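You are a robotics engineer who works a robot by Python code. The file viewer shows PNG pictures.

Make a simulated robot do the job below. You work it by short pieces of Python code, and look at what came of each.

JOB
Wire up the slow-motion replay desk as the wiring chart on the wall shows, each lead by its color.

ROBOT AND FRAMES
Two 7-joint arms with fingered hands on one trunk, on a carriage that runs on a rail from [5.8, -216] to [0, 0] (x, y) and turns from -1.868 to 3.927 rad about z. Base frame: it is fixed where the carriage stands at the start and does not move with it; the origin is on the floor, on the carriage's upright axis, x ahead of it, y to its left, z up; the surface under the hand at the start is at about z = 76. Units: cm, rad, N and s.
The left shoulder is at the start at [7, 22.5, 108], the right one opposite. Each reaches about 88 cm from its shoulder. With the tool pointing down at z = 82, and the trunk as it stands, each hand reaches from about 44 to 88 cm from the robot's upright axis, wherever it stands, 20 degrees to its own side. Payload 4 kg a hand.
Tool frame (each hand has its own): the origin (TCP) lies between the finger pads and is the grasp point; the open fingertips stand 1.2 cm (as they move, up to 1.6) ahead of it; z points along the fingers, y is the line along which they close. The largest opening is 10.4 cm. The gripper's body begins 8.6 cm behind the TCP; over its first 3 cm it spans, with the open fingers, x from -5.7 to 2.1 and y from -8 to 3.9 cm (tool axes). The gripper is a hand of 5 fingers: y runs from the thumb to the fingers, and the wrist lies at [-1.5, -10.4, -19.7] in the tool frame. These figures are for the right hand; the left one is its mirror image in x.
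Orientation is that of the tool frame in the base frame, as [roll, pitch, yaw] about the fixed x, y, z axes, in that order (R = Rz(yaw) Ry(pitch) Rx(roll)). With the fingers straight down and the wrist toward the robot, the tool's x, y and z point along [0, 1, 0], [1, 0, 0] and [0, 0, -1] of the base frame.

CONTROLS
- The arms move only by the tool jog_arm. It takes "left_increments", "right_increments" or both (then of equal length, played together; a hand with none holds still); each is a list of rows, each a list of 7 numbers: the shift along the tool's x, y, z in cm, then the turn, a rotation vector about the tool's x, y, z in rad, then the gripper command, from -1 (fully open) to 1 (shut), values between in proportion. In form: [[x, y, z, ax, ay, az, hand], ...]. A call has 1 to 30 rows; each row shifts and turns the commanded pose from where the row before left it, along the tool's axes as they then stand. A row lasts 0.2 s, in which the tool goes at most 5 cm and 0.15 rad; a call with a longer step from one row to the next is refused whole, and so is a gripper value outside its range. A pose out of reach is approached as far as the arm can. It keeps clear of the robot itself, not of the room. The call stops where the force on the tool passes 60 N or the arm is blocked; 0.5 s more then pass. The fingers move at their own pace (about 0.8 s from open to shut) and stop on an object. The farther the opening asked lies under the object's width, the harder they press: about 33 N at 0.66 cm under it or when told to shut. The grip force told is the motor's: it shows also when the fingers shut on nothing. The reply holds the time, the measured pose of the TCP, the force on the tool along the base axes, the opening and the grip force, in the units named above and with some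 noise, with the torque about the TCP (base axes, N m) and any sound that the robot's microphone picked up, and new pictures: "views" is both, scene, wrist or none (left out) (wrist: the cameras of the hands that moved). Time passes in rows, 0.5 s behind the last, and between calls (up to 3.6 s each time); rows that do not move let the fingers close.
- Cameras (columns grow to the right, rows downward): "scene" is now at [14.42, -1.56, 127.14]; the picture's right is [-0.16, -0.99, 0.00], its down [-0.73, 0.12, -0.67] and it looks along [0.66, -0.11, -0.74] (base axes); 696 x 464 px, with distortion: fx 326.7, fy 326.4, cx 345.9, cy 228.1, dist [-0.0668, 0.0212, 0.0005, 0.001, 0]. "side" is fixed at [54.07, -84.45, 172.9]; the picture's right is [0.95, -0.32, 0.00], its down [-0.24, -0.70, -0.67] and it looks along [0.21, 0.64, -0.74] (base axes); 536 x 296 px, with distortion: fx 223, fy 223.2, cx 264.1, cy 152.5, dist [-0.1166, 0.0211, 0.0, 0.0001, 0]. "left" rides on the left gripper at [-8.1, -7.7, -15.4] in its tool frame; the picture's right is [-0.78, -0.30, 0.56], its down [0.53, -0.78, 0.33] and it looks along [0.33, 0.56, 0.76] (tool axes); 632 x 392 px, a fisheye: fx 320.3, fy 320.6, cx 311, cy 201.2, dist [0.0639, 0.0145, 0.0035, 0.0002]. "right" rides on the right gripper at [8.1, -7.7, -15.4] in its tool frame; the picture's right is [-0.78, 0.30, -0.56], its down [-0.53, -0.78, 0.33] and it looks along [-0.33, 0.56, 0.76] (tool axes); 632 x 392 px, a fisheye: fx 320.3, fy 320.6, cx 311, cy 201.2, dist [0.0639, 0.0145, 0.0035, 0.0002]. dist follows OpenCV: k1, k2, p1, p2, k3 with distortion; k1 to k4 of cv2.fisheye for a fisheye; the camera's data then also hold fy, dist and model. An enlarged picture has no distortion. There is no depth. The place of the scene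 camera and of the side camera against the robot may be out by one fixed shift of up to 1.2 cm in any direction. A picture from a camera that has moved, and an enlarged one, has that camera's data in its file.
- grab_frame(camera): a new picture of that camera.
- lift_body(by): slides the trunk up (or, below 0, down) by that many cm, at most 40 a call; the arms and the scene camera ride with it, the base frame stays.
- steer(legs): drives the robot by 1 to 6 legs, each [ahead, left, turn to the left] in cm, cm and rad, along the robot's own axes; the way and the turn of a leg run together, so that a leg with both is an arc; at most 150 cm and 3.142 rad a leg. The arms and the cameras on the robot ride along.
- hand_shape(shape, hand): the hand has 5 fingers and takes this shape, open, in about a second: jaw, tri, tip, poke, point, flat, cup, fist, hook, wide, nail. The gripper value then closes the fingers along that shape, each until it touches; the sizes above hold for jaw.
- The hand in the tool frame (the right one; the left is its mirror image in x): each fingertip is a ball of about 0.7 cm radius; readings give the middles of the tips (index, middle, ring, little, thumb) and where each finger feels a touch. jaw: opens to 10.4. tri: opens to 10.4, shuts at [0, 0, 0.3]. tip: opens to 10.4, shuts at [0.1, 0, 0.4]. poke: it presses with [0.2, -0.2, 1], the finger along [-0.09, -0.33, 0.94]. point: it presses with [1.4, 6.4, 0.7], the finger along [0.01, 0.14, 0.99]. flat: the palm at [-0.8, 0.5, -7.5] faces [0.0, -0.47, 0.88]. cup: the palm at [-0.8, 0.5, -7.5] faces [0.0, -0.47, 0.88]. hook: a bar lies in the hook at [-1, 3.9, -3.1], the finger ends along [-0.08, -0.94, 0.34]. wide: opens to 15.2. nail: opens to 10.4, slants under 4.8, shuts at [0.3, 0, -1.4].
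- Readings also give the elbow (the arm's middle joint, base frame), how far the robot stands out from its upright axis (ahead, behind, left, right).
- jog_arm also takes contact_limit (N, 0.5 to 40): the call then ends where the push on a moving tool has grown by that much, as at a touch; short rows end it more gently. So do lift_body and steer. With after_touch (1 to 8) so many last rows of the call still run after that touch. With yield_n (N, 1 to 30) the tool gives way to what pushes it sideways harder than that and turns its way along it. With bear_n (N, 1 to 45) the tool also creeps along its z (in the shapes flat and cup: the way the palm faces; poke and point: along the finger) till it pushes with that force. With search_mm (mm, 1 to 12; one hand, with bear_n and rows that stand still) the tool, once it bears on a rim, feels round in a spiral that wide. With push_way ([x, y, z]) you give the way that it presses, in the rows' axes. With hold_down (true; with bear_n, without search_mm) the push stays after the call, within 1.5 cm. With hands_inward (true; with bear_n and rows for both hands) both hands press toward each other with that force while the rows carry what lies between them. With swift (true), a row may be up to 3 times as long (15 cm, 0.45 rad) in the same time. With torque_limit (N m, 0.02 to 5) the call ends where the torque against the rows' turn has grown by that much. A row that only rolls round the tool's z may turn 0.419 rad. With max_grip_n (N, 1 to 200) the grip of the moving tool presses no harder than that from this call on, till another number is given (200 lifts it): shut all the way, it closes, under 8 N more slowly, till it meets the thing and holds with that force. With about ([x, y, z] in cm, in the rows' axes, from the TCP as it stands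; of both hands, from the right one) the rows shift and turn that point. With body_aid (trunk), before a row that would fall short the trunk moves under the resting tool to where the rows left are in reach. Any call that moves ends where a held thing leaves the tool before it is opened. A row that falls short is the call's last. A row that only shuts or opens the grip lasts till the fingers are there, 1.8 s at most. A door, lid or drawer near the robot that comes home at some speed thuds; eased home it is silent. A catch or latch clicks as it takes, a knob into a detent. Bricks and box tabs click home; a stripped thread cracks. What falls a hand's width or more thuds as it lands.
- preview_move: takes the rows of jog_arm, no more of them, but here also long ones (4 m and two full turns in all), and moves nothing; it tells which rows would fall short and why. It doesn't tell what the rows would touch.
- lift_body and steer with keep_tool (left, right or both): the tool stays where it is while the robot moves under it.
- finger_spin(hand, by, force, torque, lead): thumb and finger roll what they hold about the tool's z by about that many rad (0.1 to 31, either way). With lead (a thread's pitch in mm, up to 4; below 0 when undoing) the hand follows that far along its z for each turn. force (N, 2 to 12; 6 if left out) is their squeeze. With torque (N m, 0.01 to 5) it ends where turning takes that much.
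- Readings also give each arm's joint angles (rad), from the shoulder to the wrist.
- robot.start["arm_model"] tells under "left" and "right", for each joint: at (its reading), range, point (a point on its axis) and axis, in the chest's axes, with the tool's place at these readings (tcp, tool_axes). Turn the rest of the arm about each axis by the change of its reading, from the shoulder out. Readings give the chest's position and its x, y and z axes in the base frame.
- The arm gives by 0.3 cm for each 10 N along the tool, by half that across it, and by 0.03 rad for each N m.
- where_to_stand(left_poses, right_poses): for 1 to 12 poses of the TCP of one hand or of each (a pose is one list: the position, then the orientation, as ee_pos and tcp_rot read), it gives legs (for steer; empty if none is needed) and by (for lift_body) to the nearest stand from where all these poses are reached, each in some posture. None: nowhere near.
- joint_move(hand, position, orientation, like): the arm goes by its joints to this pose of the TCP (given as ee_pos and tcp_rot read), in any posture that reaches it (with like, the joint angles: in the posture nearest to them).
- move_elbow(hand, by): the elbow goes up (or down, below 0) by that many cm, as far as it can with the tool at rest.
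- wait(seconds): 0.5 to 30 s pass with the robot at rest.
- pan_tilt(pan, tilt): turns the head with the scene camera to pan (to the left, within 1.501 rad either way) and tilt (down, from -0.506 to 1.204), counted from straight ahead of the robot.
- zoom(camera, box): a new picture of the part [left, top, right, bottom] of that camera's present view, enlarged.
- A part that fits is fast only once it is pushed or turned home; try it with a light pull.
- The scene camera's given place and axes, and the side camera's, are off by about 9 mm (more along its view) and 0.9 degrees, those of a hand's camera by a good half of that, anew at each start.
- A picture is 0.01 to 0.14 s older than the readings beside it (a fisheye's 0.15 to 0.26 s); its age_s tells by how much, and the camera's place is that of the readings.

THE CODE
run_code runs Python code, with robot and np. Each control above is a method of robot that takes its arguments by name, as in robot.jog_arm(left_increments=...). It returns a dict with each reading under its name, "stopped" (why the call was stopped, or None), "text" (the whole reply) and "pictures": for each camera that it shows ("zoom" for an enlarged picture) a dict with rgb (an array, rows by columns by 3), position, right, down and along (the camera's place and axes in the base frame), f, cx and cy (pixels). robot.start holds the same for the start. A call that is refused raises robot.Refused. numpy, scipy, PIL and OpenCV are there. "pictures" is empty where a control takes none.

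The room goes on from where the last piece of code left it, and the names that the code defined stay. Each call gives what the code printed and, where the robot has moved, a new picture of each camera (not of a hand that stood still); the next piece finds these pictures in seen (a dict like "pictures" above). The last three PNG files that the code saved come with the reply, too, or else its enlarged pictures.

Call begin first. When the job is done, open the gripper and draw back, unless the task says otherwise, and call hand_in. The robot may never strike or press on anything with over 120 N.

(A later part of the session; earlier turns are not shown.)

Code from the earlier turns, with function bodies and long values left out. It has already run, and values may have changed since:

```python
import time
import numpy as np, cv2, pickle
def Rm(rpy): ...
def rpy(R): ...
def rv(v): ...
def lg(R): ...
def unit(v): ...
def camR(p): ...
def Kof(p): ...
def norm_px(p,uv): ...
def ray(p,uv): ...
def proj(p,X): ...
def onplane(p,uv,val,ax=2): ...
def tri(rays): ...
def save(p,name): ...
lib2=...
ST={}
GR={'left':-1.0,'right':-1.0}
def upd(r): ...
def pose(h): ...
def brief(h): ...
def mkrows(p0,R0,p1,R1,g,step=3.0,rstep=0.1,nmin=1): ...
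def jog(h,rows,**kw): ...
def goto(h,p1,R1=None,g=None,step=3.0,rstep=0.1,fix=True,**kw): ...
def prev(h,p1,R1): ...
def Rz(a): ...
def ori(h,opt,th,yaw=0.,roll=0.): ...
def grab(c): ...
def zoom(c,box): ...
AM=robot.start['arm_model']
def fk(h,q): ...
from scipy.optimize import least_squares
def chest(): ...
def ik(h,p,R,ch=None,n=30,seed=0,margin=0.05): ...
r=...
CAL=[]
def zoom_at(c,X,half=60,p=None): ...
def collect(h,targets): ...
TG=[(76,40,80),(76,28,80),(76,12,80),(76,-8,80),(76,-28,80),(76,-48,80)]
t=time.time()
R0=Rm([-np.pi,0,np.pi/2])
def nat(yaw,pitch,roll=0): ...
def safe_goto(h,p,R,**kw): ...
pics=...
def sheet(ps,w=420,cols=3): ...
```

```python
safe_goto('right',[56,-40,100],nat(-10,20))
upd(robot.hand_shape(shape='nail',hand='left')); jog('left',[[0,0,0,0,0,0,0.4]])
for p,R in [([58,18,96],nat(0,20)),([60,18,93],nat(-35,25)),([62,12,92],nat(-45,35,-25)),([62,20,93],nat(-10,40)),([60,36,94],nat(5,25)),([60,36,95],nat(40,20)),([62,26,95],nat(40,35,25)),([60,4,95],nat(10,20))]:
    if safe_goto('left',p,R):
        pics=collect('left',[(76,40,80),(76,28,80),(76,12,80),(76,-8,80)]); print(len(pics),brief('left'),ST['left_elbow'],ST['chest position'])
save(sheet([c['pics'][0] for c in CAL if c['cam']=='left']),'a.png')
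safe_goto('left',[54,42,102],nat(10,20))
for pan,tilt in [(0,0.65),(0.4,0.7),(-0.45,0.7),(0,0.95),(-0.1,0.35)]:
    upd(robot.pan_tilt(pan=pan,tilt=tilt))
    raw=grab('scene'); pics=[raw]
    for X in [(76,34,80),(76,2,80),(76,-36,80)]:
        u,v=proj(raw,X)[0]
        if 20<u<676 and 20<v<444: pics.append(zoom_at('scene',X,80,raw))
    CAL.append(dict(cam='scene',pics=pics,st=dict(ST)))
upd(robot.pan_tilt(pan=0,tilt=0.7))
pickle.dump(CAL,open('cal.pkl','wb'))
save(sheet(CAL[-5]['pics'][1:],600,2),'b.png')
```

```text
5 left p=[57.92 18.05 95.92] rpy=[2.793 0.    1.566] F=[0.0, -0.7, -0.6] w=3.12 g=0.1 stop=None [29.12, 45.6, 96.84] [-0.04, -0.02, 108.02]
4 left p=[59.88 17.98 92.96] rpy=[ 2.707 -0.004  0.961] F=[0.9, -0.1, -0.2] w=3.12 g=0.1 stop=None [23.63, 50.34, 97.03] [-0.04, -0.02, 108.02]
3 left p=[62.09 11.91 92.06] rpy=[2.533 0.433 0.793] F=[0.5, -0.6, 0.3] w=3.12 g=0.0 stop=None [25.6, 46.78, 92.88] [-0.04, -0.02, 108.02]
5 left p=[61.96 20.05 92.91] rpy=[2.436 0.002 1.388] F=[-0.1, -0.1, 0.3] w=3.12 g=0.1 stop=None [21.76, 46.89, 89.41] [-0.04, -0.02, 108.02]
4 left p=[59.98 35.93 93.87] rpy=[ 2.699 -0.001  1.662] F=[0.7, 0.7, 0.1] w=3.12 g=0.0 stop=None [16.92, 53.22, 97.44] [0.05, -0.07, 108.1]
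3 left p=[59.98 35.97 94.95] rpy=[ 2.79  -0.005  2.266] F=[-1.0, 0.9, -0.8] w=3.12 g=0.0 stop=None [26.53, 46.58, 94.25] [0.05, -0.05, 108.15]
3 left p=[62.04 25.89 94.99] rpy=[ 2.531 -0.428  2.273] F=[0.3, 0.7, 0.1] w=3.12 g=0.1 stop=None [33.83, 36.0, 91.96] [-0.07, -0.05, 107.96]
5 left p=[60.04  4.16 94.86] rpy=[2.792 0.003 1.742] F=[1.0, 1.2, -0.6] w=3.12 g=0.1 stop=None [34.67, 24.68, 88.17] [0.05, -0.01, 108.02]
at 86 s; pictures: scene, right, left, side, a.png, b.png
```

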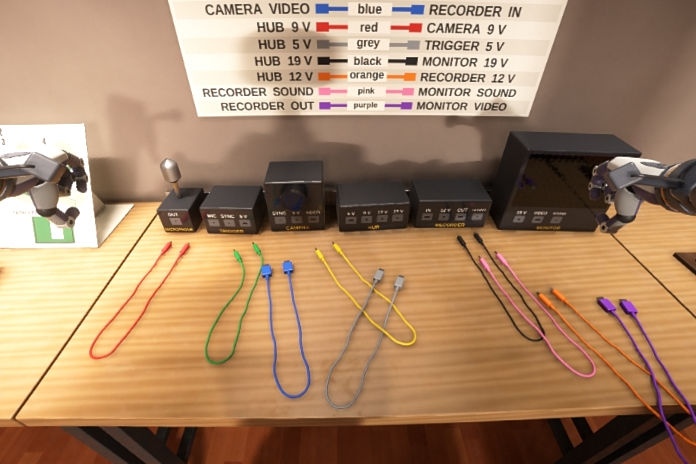

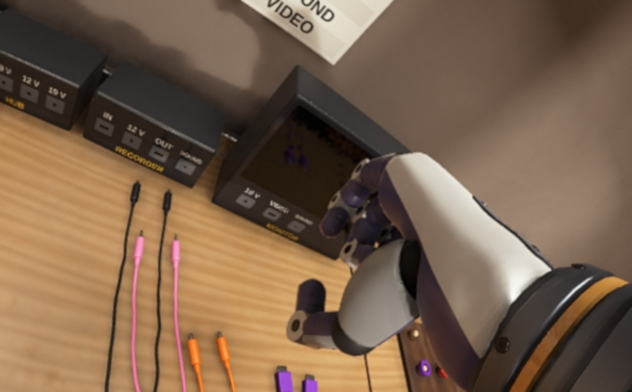

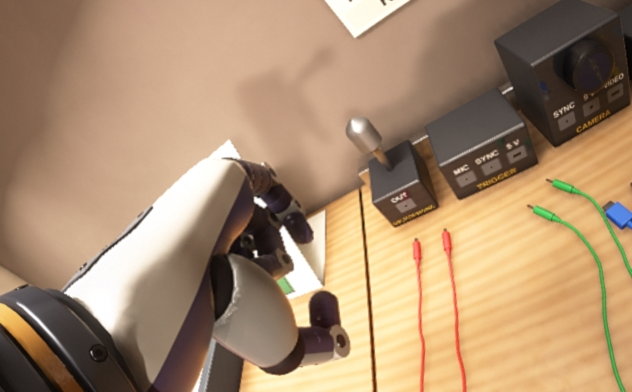

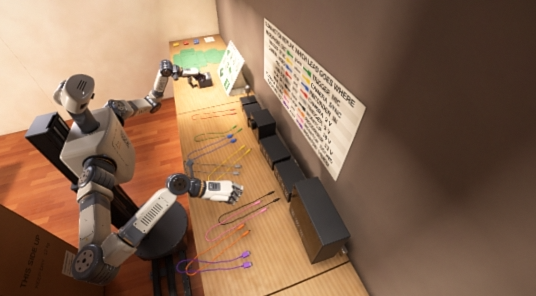

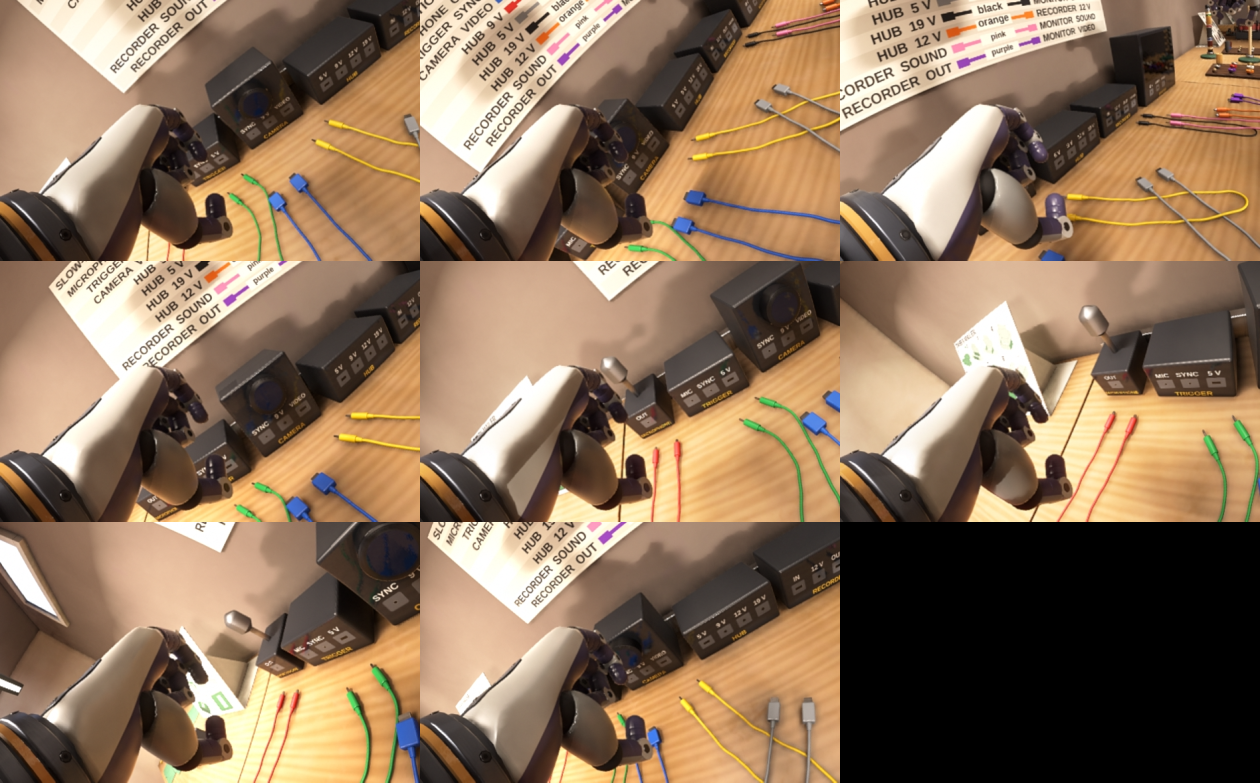

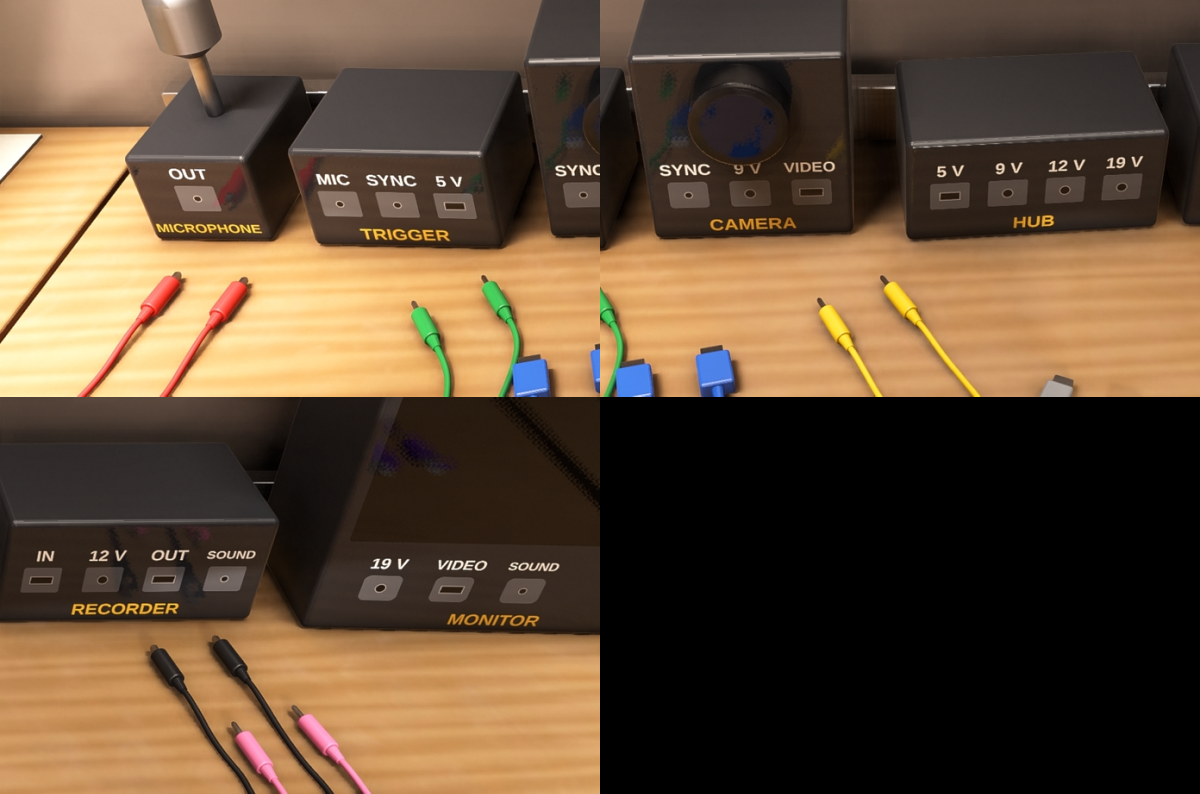

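```python
lib3=r'''
CORR={c:np.zeros(6) for c in ('left','right','scene','side')}
def fixcam(p,c,corr=None):
    k=CORR[c] if corr is None else corr
    U,_,Vt=np.linalg.svd(camR(p)); R=U@Vt
    q=dict(p); q['position']=np.array(p['position'])+R@k[:3]; R=R@rv(k[3:])
    q['right'],q['down'],q['along']=R.T; return q
def rect(p,C,eu,ev,hu,hv,s=40):
    u=np.arange(-int(hu*s),int(hu*s)+1)/s; v=np.arange(-int(hv*s),int(hv*s)+1)/s
    X=np.array(C,float)+u[None,:,None]*np.array(eu,float)+v[:,None,None]*np.array(ev,float)
    m=proj(p,X.reshape(-1,3)).reshape(len(v),len(u),2).astype(np.float32)
    return cv2.remap(p['rgb'],m[...,0],m[...,1],cv2.INTER_CUBIC,borderValue=(0,0,0))
def gray(i): return cv2.cvtColor(i,cv2.COLOR_RGB2GRAY).astype(np.float32)
def match(img,t):
    r=cv2.matchTemplate(img,t,cv2.TM_CCOEFF_NORMED); _,s,_,(x,y)=cv2.minMaxLoc(r)
    dx=dy=0
    if 0<x<r.shape[1]-1 and 0<y<r.shape[0]-1:
        dx=0.5*(r[y,x-1]-r[y,x+1])/(r[y,x-1]-2*r[y,x]+r[y,x+1]); dy=0.5*(r[y-1,x]-r[y+1,x])/(r[y-1,x]-2*r[y,x]+r[y+1,x])
    else: s=0
    return s,x+dx-(r.shape[1]-1)/2,y+dy-(r.shape[0]-1)/2
'''
open('lib3.py','w').write(lib3); exec(lib3)
ref=CAL[-5]['pics'][1:]
px={'mic_out':(0,197,199),'trg_mic':(0,340,204),'trg_sync':(0,397,205),'trg_5':(0,455,206),'cam_sync':(1,88,195),'cam_9':(1,149,194),'cam_vid':(1,211,192),'hub_5':(1,350,196),'hub_9':(1,407,193),'hub_12':(1,465,190),'hub_19':(1,522,187),'rec_in':(2,41,183),'rec_12':(2,102,183),'rec_out':(2,163,182),'rec_snd':(2,224,182),'mon_19':(2,380,191),'mon_vid':(2,451,193),'mon_snd':(2,523,194)}
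SK={n:onplane(ref[i],((u+.5)*696/600-.5,(v+.5)*696/600-.5),76.3,0) for n,(i,u,v) in px.items()}
EU,EV=np.array([0,-1.,0]),np.array([0,0,-1.])
TPL={n:gray(rect(ref[px[n][0]],SK[n]+[0,0,.7],EU,EV,1.6,1.9)) for n in SK}
def find_obs(srch,thr=0.7):
    obs=[]
    for k,c in enumerate(CAL):
        for n in SK:
            best=None
            for p0 in c['pics'][1:]:
                p=fixcam(p0,c['cam']); H,W=p['rgb'].shape[:2]
                if ((SK[n]-p['position'])@p['along'])<3: continue
                u,v=proj(p,SK[n])[0]
                if not(25<u<W-25 and 25<v<H-25): continue
                im=gray(rect(p,SK[n]+[0,0,.7],EU,EV,1.6+srch,1.9+srch))
                s,dx,dy=match(im,TPL[n])
                if s>thr and (best is None or s>best[0]): best=(s,p0,proj(p,SK[n]+EU*dx/40+EV*dy/40)[0])
            if best: obs.append((k,n,best[1],best[2],best[0]))
    return obs
def bundle(obs):
    names=list(SK); cams=['left','right','scene']
    pre=[(cams.index(CAL[k]['cam']),names.index(n),p,norm_px(p,uv)[0]) for k,n,p,uv,s in obs]
    Rs=[camR(fixcam(p,'left',np.zeros(6))) for _,_,p,_ in pre]
    def f(x):
        K=x[:18].reshape(3,6);P=x[18:].reshape(-1,3);o=[];dR=[rv(k[3:]) for k in K]
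        for (ci,ni,p,m),R in zip(pre,Rs):
            Xc=dR[ci].T@(R.T@(P[ni]-p['position'])-K[ci,:3]); d=unit([m[0],m[1],1])
            o+=list((unit(Xc)-d)/0.002)
        return np.r_[o,(K[:,:3]/0.6).ravel(),(K[:,3:]/0.01).ravel()]
    x0=np.r_[np.concatenate([CORR[c] for c in cams]),np.concatenate([SK[n] for n in names])]
    s=least_squares(f,x0,loss='soft_l1')
    for i,c in enumerate(cams): CORR[c]=s.x[6*i:6*i+6].copy()
    for i,n in enumerate(names): SK[n]=s.x[18+3*i:21+3*i].copy()
    e=np.linalg.norm(s.fun[:-18].reshape(-1,3),axis=1)*2
    cov=np.linalg.inv(s.jac.T@s.jac)
    return e,np.sqrt(np.diag(cov))
obs=find_obs(1.7); print(len(obs))
e,sd=bundle(obs); print(np.percentile(e,[50,90,100]))
obs=find_obs(0.6); print(len(obs))
e,sd=bundle(obs); print(np.percentile(e,[50,90,100]))
print(CORR,sd[:18])
for i,n in enumerate(SK): print(n,SK[n],sum(o[1]==n for o in obs),sd[18+3*i:21+3*i])
for k in range(len(CAL)): print(k,CAL[k]['cam'],np.round([x for x,o in zip(e,obs) if o[0]==k],1))
```

```text
130
[ 0.921  2.869 29.583]
139
[0.724 1.8   3.874]
{'left': array([-0.03 , -0.792, -0.253, -0.   , -0.021, -0.001]), 'right': array([-2.091,  0.475,  6.489, -0.005, -0.001,  0.001]), 'scene': array([-0.295, -0.117, -2.046,  0.022, -0.002, -0.008]), 'side': array([0., 0., 0., 0., 0., 0.])} [0.152 0.152 0.069 0.003 0.003 0.002 0.365 0.375 0.418 0.01  0.01  0.007 0.185 0.194 0.074 0.002 0.002 0.001]
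mic_out [78.481 43.908 79.924] 8 [0.162 0.142 0.148]
trg_mic [78.02  33.797 79.897] 9 [0.146 0.099 0.133]
trg_sync [77.925 29.793 79.918] 9 [0.142 0.096 0.129]
trg_5 [77.84  25.755 79.921] 9 [0.141 0.089 0.127]
cam_sync [79.273 17.113 79.951] 9 [0.198 0.086 0.174]
cam_9 [79.548 12.954 79.853] 10 [0.129 0.086 0.137]
cam_vid [79.718  8.722 79.98 ] 9 [0.18  0.093 0.161]
hub_5 [79.388 -0.873 79.939] 10 [0.135 0.093 0.135]
hub_9 [79.689 -4.77  80.006] 11 [0.14  0.099 0.136]
hub_12 [79.504 -8.739 80.319] 6 [0.829 0.135 0.686]
hub_19 [ 80.248 -12.734  80.146] 7 [0.301 0.126 0.256]
rec_in [ 81.226 -20.505  79.993] 8 [0.249 0.146 0.208]
rec_12 [ 81.053 -24.742  80.136] 9 [0.2  0.15 0.16]
rec_out [ 81.093 -29.048  80.207] 7 [0.221 0.164 0.174]
rec_snd [ 81.22  -33.47   80.169] 3 [0.293 0.314 0.224]
mon_19 [ 80.265 -44.114  80.162] 6 [0.295 0.24  0.219]
mon_vid [ 80.126 -49.055  80.155] 5 [0.316 0.276 0.235]
mon_snd [ 80.224 -54.233  80.041] 4 [2.815 2.232 2.123]
0 right []
1 right []
2 right []
3 right [0.8 0.8]
4 right []
5 right []
6 right []
7 left [1.9 2.1 1.8 2.  1.7 1.6 1.6 0.2 1.9]
8 left [1.4 0.1 0.2 0.5 1.  0.9 1.2 0.9 1. ]
9 left [1.7 1.5 0.7 0.9 0.8 0.  0. ]
10 left [3.  3.7 3.9 3.5 3.6 3.6 1.8 2.9]
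11 left [0.2 0.2 0.2 0.  0.1 0.5 0.6]
12 left [0.7 0.9 1.3 1.4]
13 left [0.4 0.5 1.  1.4]
14 left [0.7 0.9 1.8 2.  1.5 2.1]
15 scene [0.7 0.7 0.7 0.8 0.4 0.1 0.2 0.4 0.1 0.6 0.4 0.7 0.3 0.2 0.2 0.2 0.2 0.3]
16 scene [1.  1.  1.  1.  0.5 0.2 0.3 0.4 0.3 1.  0.7 0.9 0.6 0.5 0.7]
17 scene [0.7 0.7 0.8 0.3 0.3 0.2 0.5 0.4 0.7 0.6 0.7 0.4 0.6 0.7 0.6 0.6]
18 scene [0.8 1.  1.  1.  0.9 0.8 0.7 1.  0.9 1.1 1.  1.  0.5 0.5 0.5 0.5 0.5]
19 scene [1.4 1.2 1.1 1.2 1.  1.1 0.9 0.9 0.7 0.5 0.5 1.1 0.5 0.3 0.3 0.3 0.3]
at 86 s; pictures: none, as the robot has not moved
```

```python
CORR['right']=np.zeros(6)
REFUV={n:((u+.5)*696/600-.5,(v+.5)*696/600-.5) for n,(i,u,v) in px.items()}
def mk_tpl():
    for n in SK:
        p=fixcam(ref[px[n][0]],'scene'); C=onplane(p,REFUV[n],SK[n][0],0)
        TPL[n]=gray(rect(p,C+[0,0,.7],EU,EV,1.6,1.9))
mk_tpl()
for srch in (1.8,0.8,0.5):
    obs=find_obs(srch,0.72)
    e,sd=bundle(obs); obs=[o for o,x in zip(obs,e) if x<8]; e,sd=bundle(obs); print(len(obs),np.percentile(e,[50,90,100])); mk_tpl()
print(CORR,sd[:18])
for i,n in enumerate(SK): print(n,SK[n],sum(o[1]==n for o in obs),sd[18+3*i:21+3*i])
for k in range(len(CAL)): print(k,CAL[k]['cam'],np.round([x for x,o in zip(e,obs) if o[0]==k],1))
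```

```text
213 [1.035 2.739 3.813]
217 [1.014 2.496 3.859]
216 [0.994 2.49  3.86 ]
{'left': array([-0.033, -0.789, -0.266, -0.002, -0.022, -0.002]), 'right': array([-0.217, -0.278, -1.157,  0.002,  0.001,  0.002]), 'scene': array([-0.421, -0.091, -2.054,  0.023, -0.001, -0.009]), 'side': array([0., 0., 0., 0., 0., 0.])} [0.111 0.108 0.055 0.002 0.002 0.001 0.111 0.116 0.057 0.002 0.002 0.001 0.165 0.185 0.061 0.002 0.002 0.001]
mic_out [78.467 43.932 79.836] 10 [0.131 0.122 0.118]
trg_mic [78.006 33.805 79.845] 11 [0.112 0.082 0.104]
trg_sync [77.919 29.81  79.861] 11 [0.107 0.078 0.1  ]
trg_5 [77.845 25.777 79.87 ] 11 [0.102 0.072 0.097]
cam_sync [79.183 17.172 79.904] 13 [0.1   0.067 0.092]
cam_9 [79.482 13.006 79.806] 14 [0.089 0.066 0.089]
cam_vid [79.706  8.766 79.853] 14 [0.088 0.066 0.089]
hub_5 [79.331 -0.79  79.888] 15 [0.084 0.065 0.085]
hub_9 [79.71  -4.708 79.907] 14 [0.089 0.066 0.09 ]
hub_12 [80.092 -8.719 79.919] 14 [0.091 0.067 0.09 ]
hub_19 [ 80.464 -12.69   79.935] 14 [0.096 0.067 0.091]
rec_in [ 81.042 -20.368  79.955] 15 [0.103 0.071 0.089]
rec_12 [ 81.156 -24.722  79.932] 14 [0.11  0.078 0.093]
rec_out [ 81.236 -29.084  80.004] 11 [0.124 0.086 0.1  ]
rec_snd [ 81.323 -33.445  80.015] 11 [0.131 0.096 0.108]
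mon_19 [ 80.368 -44.12   80.048] 10 [0.155 0.137 0.127]
mon_vid [ 80.265 -49.098  80.002] 8 [0.165 0.17  0.136]
mon_snd [ 80.162 -54.106  80.09 ] 6 [0.199 0.242 0.174]
0 right [1.5 2.5 2.6 2.9 3.1 3.2 3.2 3.9 3.7]
1 right [1.2 1.5 1.6 1.7 2.2 1.9 1.8 2.1 1.9 1.9 1.8 0.6 0.5]
2 right [1.  0.9 0.9 1.  1.5 1.2 1.4 1.5]
3 right [2.  2.2 2.1 2.3 2.2 2.2 2.1 2.3 2.5]
4 right [0.5 0.5 0.4 0.3 1.1 0.8 1.  1.2 1.3 1.5]
5 right [3.  3.2 2.7 2.5 2.3 2.1 1.5]
6 right [2.  1.9 1.8 1.2 1.2 1.3 0.9]
7 left [1.7 1.7 2.4 2.  2.  2.  1.9 1.9 1.8 1.6 1.8]
8 left [1.8 0.3 0.5 0.7 1.1 1.1 1.1 1.3 1.3 1.4 1.2 0.8]
9 left [1.8 1.7 1.7 1.3 1.1 1.  0.9 1.3 0.9 0.8]
10 left [3.6 2.9 3.5 3.4 3.6 3.4 3.2 3.2 3.2 2.9]
11 left [0.2 0.2 0.1 0.1 0.2 0.2 0.3]
12 left [0.5 0.4 0.9 0.9]
13 left [0.3 0.8 1.3 1.7 2.6]
14 left [1.  1.2 1.9 2.2 2.4 2.5 2.2]
15 scene [0.7 0.6 0.5 0.5 0.7 0.2 0.1 0.1 0.1 0.1 0.1 0.3 0.3 0.4 0.5 0.4 0.4 0.7]
16 scene [0.9 0.8 0.7 0.8 0.9 0.4 0.3 0.1 0.1 0.2 0.2 0.4 0.4 0.6 0.8 0.7]
17 scene [0.8 0.7 0.7 0.9 0.4 0.4 0.5 0.4 0.5 0.5 0.6 0.5 0.5 0.2 0.3 0.3 0.1]
18 scene [0.7 0.8 0.8 0.8 1.  1.  1.  1.1 1.  1.  1.  1.1 1.  1.1 0.9 0.7 0.8 0.9]
19 scene [1.4 1.2 1.1 1.1 1.  0.9 0.7 0.5 0.6 0.6 0.5 0.5 0.5 0.5 0.7 0.5 0.5 0.8]
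at 86 s; pictures: none, as the robot has not moved
```

```python
pickle.dump((CORR,SK),open('corr.pkl','wb'))
def G(c): return fixcam(grab(c),c)
def Z(c,X,half=55,p=None):
    p=G(c) if p is None else p
    u,v=proj(p,X)[0]; H,W=p['rgb'].shape[:2]; hv=half*H/W
    u=min(max(u,half),W-half); v=min(max(v,hv),H-hv)
    return fixcam(zoom(c,[u-half,v-hv,u+half,v+hv]),c)
def mark(p,pts,col=(0,255,0),r=None,img=None):
    img=p['rgb'].copy() if img is None else img
    for X in pts:
        u,v=proj(p,X)[0]
        if not(abs(u)<5000 and abs(v)<5000): continue
        if r: 
            rr=r*p['f']/((np.array(X)-p['position'])@p['along']); cv2.circle(img,(int(round(u)),int(round(v))),int(abs(rr)),col,1,cv2.LINE_AA)
        cv2.drawMarker(img,(int(round(u)),int(round(v))),col,cv2.MARKER_CROSS,9,1)
    return img
def tips(h):
    p,R=pose(h); return [p+R@np.array(t) for t in ST[h+'_fingertips']]
upd(robot.wait(seconds=0.5))
ims=[]
for h in ('left','right'):
    z=Z(h,pose(h)[0],90); ims.append(mark(z,tips(h),r=0.7))
save(sheet(ims,600,2),'a.png')
def gridrect(p,C,eu,ev,hu,hv,s=40,lab=None):
    im=rect(p,C,eu,ev,hu,hv,s); H,W=im.shape[:2]
    for k in range(-int(hu),int(hu)+1):
        x=W//2+k*s; cv2.line(im,(x,0),(x,8),(255,255,255),1); cv2.line(im,(x,H-8),(x,H),(255,255,255),1)
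    for k in range(-int(hv),int(hv)+1):
        y=H//2+k*s; cv2.line(im,(0,y),(8,y),(255,255,255),1); cv2.line(im,(W-8,y),(W,y),(255,255,255),1)
    cv2.drawMarker(im,(W//2,H//2),(0,255,255),cv2.MARKER_CROSS,9,1)
    if lab: cv2.putText(im,lab,(10,24),0,0.5,(255,255,255),1,cv2.LINE_AA)
    return im
# lens: two views
pa=fixcam(CAL[0]['pics'][1],'right')
save(sheet([CAL[2]['pics'][1],CAL[9]['pics'][1],CAL[13]['pics'][-1],CAL[8]['pics'][2]],632,2),'b.png')
ims=[gridrect(fixcam(CAL[1]['pics'][2],'right'),SK['hub_9'],EU,EV,6,4,50),gridrect(pa,SK['cam_9'],EU,EV,6,4,50),gridrect(fixcam(CAL[5]['pics'][1],'right'),SK['rec_12']+[0,-2,0],EU,EV,6,4,50),gridrect(fixcam(CAL[12]['pics'][2],'left'),SK['trg_sync'],EU,EV,6,4,50)]
save(sheet(ims,601,2),'c.png')
```

```text
at 86 s; pictures: scene, side, a.png, b.png, c.png
```

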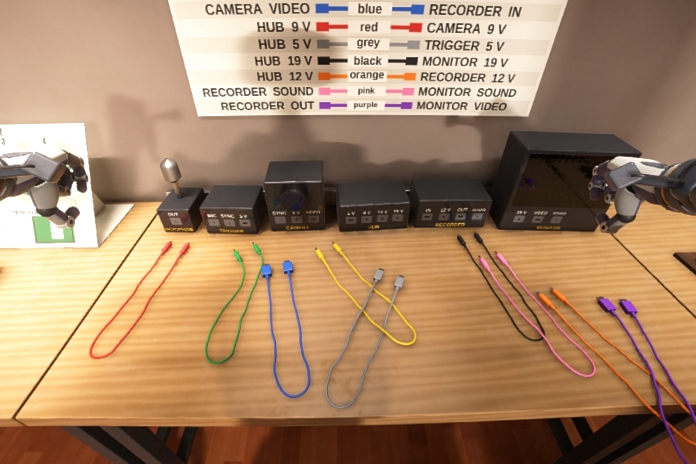

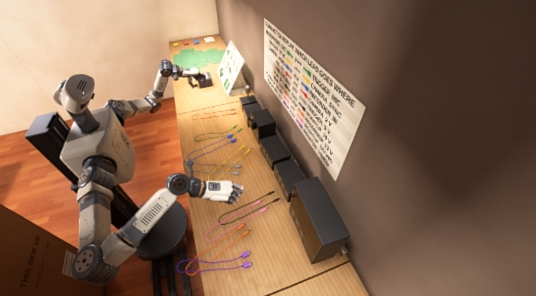

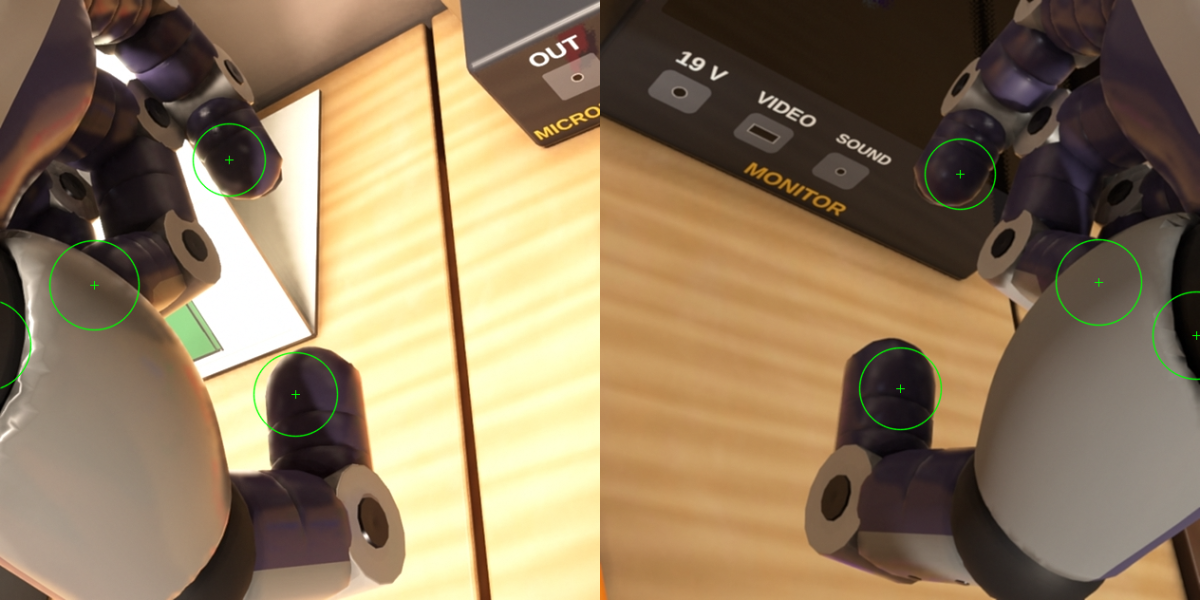

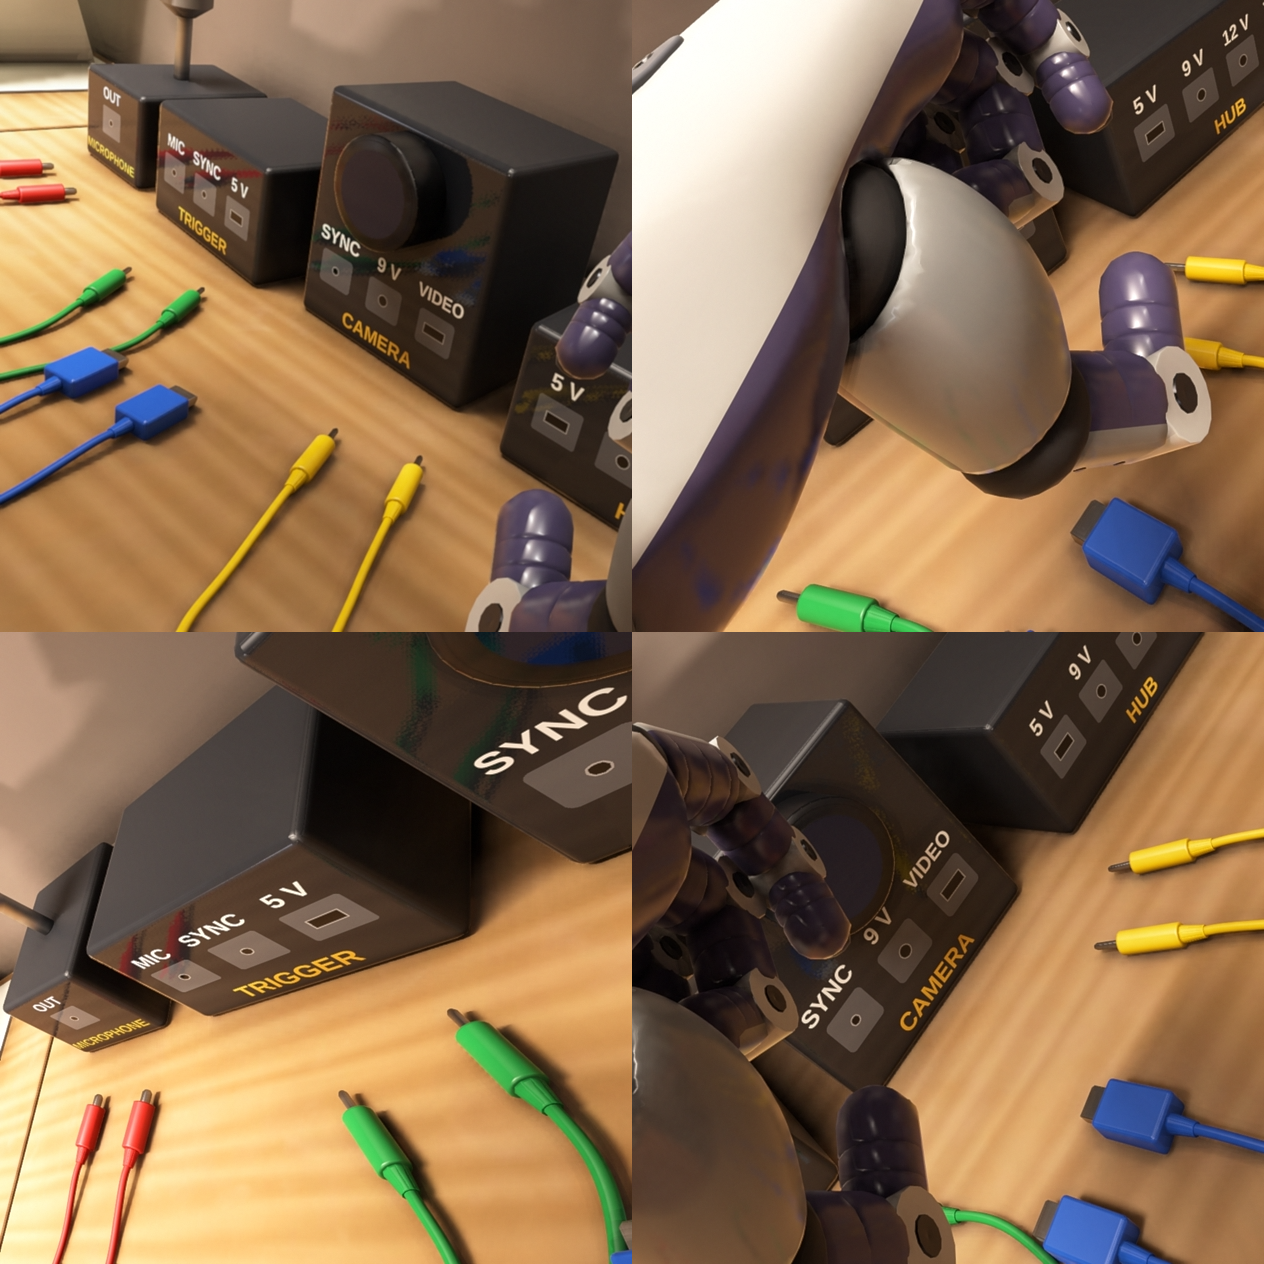

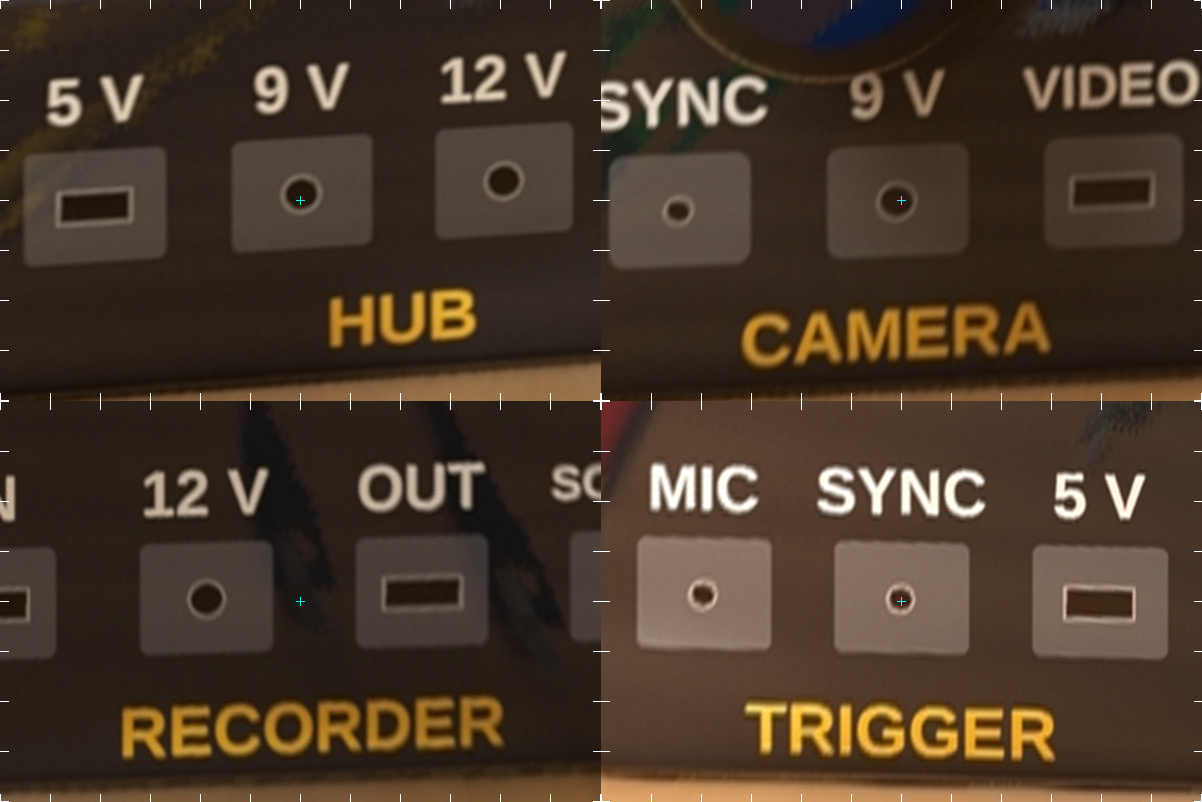

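```python
TZ=76.2
TU,TV=np.array([0,-1.,0]),np.array([-1.,0,0])
def topview(cy=-8,hy=62,cx=58,hx=27,s=10,tiles=None):
    raw=G('scene'); out=rect(raw,[cx,cy,TZ+.3],TU,TV,hy,hx,s)
    for X in (tiles or []):
        p=Z('scene',X,130,raw); im=rect(p,[cx,cy,TZ+.3],TU,TV,hy,hx,s)
        m=cv2.erode((im.sum(2)>0).astype(np.uint8),np.ones((5,5)))>0; out[m]=im[m]
    for y in range(-100,100,10):
        u=int((cy+hy-y)*s)
        if 0<=u<out.shape[1]: cv2.line(out,(u,out.shape[0]-10),(u,out.shape[0]),(255,255,255),1); cv2.putText(out,str(y),(u+2,out.shape[0]-12),0,0.4,(255,255,255),1)
    for x in range(20,100,10):
        v=int((cx+hx-x)*s)
        if 0<=v<out.shape[0]: cv2.line(out,(0,v),(10,v),(255,255,255),1); cv2.putText(out,str(x),(12,v+4),0,0.4,(255,255,255),1)
    return out
save(topview(tiles=[(58,32,76),(58,0,76),(58,-42,76)]),'a.png')
def allviews(X,cams=('left','right'),mind=5):
    out=[]
    for k,c in enumerate(CAL):
        if c['cam'] not in cams: continue
        for j,p0 in enumerate(c['pics'][1:]):
            p=fixcam(p0,c['cam']); d=np.array(X)-p['position']
            if d@p['along']<mind: continue
            u,v=proj(p,X)[0];H,W=p['rgb'].shape[:2]
            if 50<u<W-50 and 50<v<H-50: out.append((k,j+1,p)); break
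    return out
ims=[]
for X in [(71.5,4.5,76.8),(66,15.5,76.8),(74,-29.5,76.8)]:
    for k,j,p in allviews(X)[:3]: ims.append(gridrect(p,X,TU,TV,5,4,40,str(k)))
save(sheet(ims,401,3),'b.png')
r1=ray(fixcam(CAL[2]['pics'][1],'right'),(375,193)); r2=ray(fixcam(CAL[0]['pics'][1],'right'),(277,229))
print('lens',tri([r1,r2]))
p=fixcam(CAL[2]['pics'][1],'right')
print('corner cam top',onplane(p,(513,177),79.85,0),'bottom',onplane(p,(462,407),79.85,0),'mic bottoms',onplane(p,(89,167),TZ),onplane(p,(140,189),TZ))
```

```text
lens (array([78.047, 13.646, 86.672]), [0.03388403046463101, 0.03388403046463004])
corner cam top [79.85   6.056 90.471] bottom [79.85   5.689 76.544] mic bottoms [77.066 44.233 76.2  ] [78.583 39.343 76.2  ]
at 86 s; pictures: a.png, b.png
```

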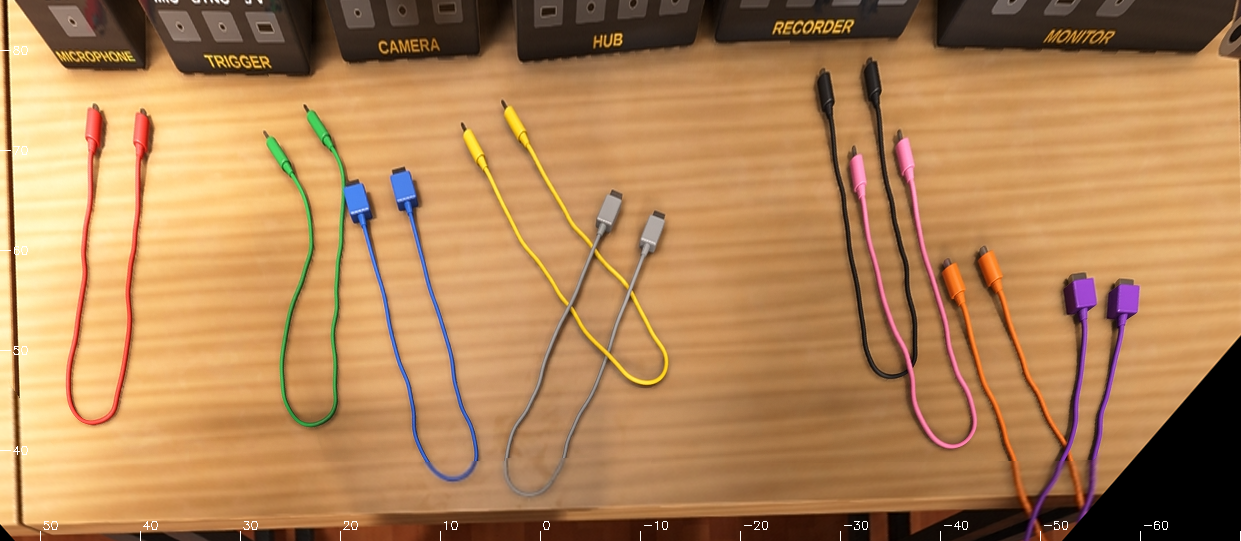

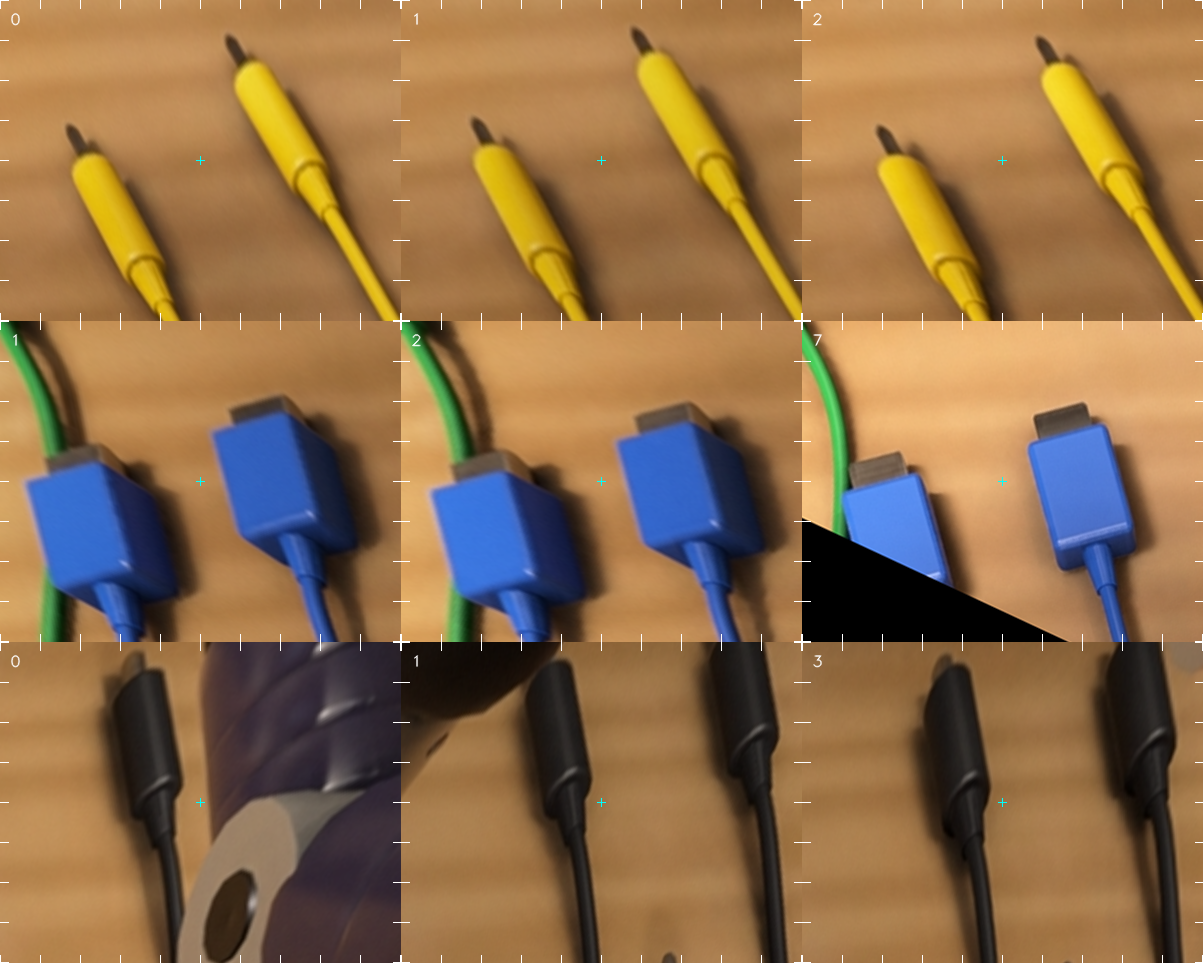

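```python
upd(robot.hand_shape(shape='tip',hand='right')); GR['right']=-1
jog('right',[[0,0,0,0,0,0,0.4]])
RA=ori('right','A',30,5)
print(safe_goto('right',[68,-28,90],RA), brief('right'),ST['right_elbow'],ST['right_joint angles'])
print(safe_goto('left',[60,10,92],nat(-50,35,-25)), brief('left'),ST['left_elbow'])
upd(robot.pan_tilt(pan=-0.3,tilt=0.7))
p,R=pose('right')
a=Z('left',p+[0,0,3],70); b=Z('scene',p+[0,0,3],70); c=Z('right',p,90)
save(sheet([mark(a,tips('right'),r=0.7),mark(c,tips('right'),r=0.7)],632,2),'a.png'); save(b,'b.png')
```

```text
True right p=[ 67.99 -27.9   90.08] rpy=[-3.141 -0.526  0.091] F=[-1.2, 0.6, 0.7] w=3.14 g=0.0 stop=None [34.52, -42.04, 109.14] [1.602, 0.682, -1.679, 1.59, -2.334, 1.67, -0.583]
True left p=[60.   10.1  91.98] rpy=[2.534 0.438 0.698] F=[-0.1, 0.0, -0.5] w=3.12 g=0.1 stop=None [25.69, 33.81, 82.47]
at 97 s; pictures: scene, right, left, side, a.png, b.png
```

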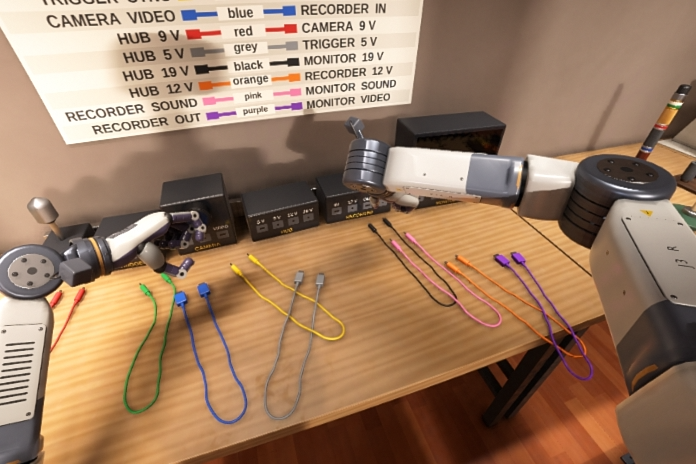

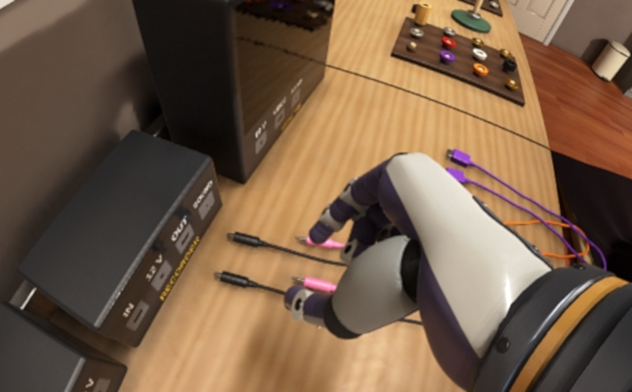

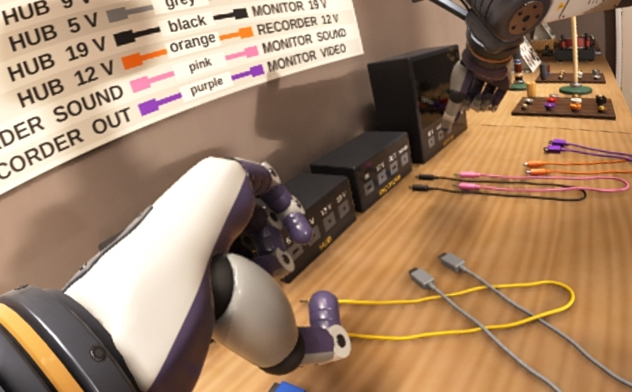

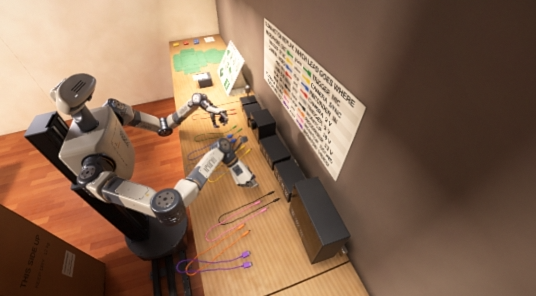

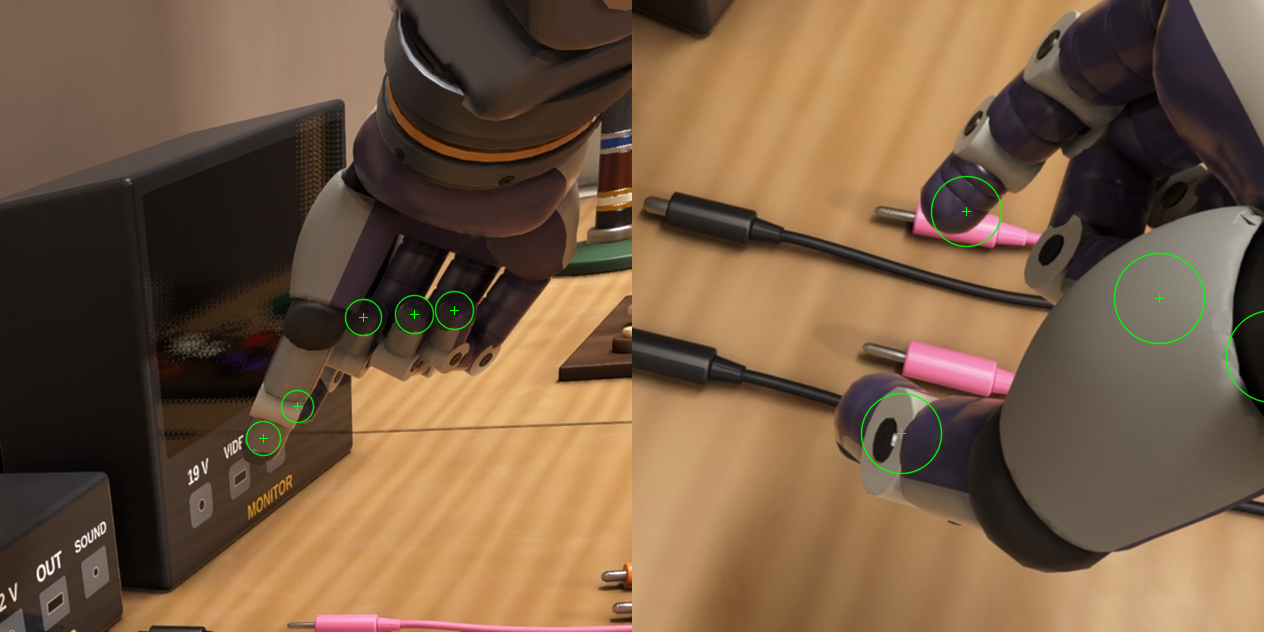

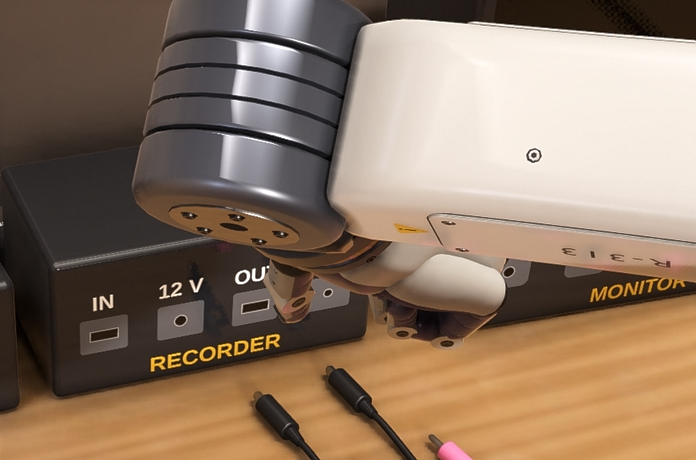

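```python
upd(robot.move_elbow(hand='left',by=18)); print(ST['left_elbow'],ST['stopped'])
goto('right',[72,-28.5,83],RA); print(brief('right'),ST['right_elbow'])
X=np.array([76,-28.5,76.8])
a=Z('right',X,70); b=Z('left',X,53)
save(sheet([gridrect(a,X,TU,TV,5,5,50),gridrect(b,X,TU,TV,5,5,50)],501,2),'a.png')
save(sheet([a,b],632,2),'b.png')
```

```text
[26.58, 48.49, 99.96] None
right p=[ 71.98 -28.49  83.07] rpy=[ 3.134 -0.517  0.095] F=[-0.4, 0.3, -1.3] w=3.14 g=0.0 stop=None [36.44, -39.88, 105.96]
at 101 s; pictures: scene, right, side, a.png, b.png
```

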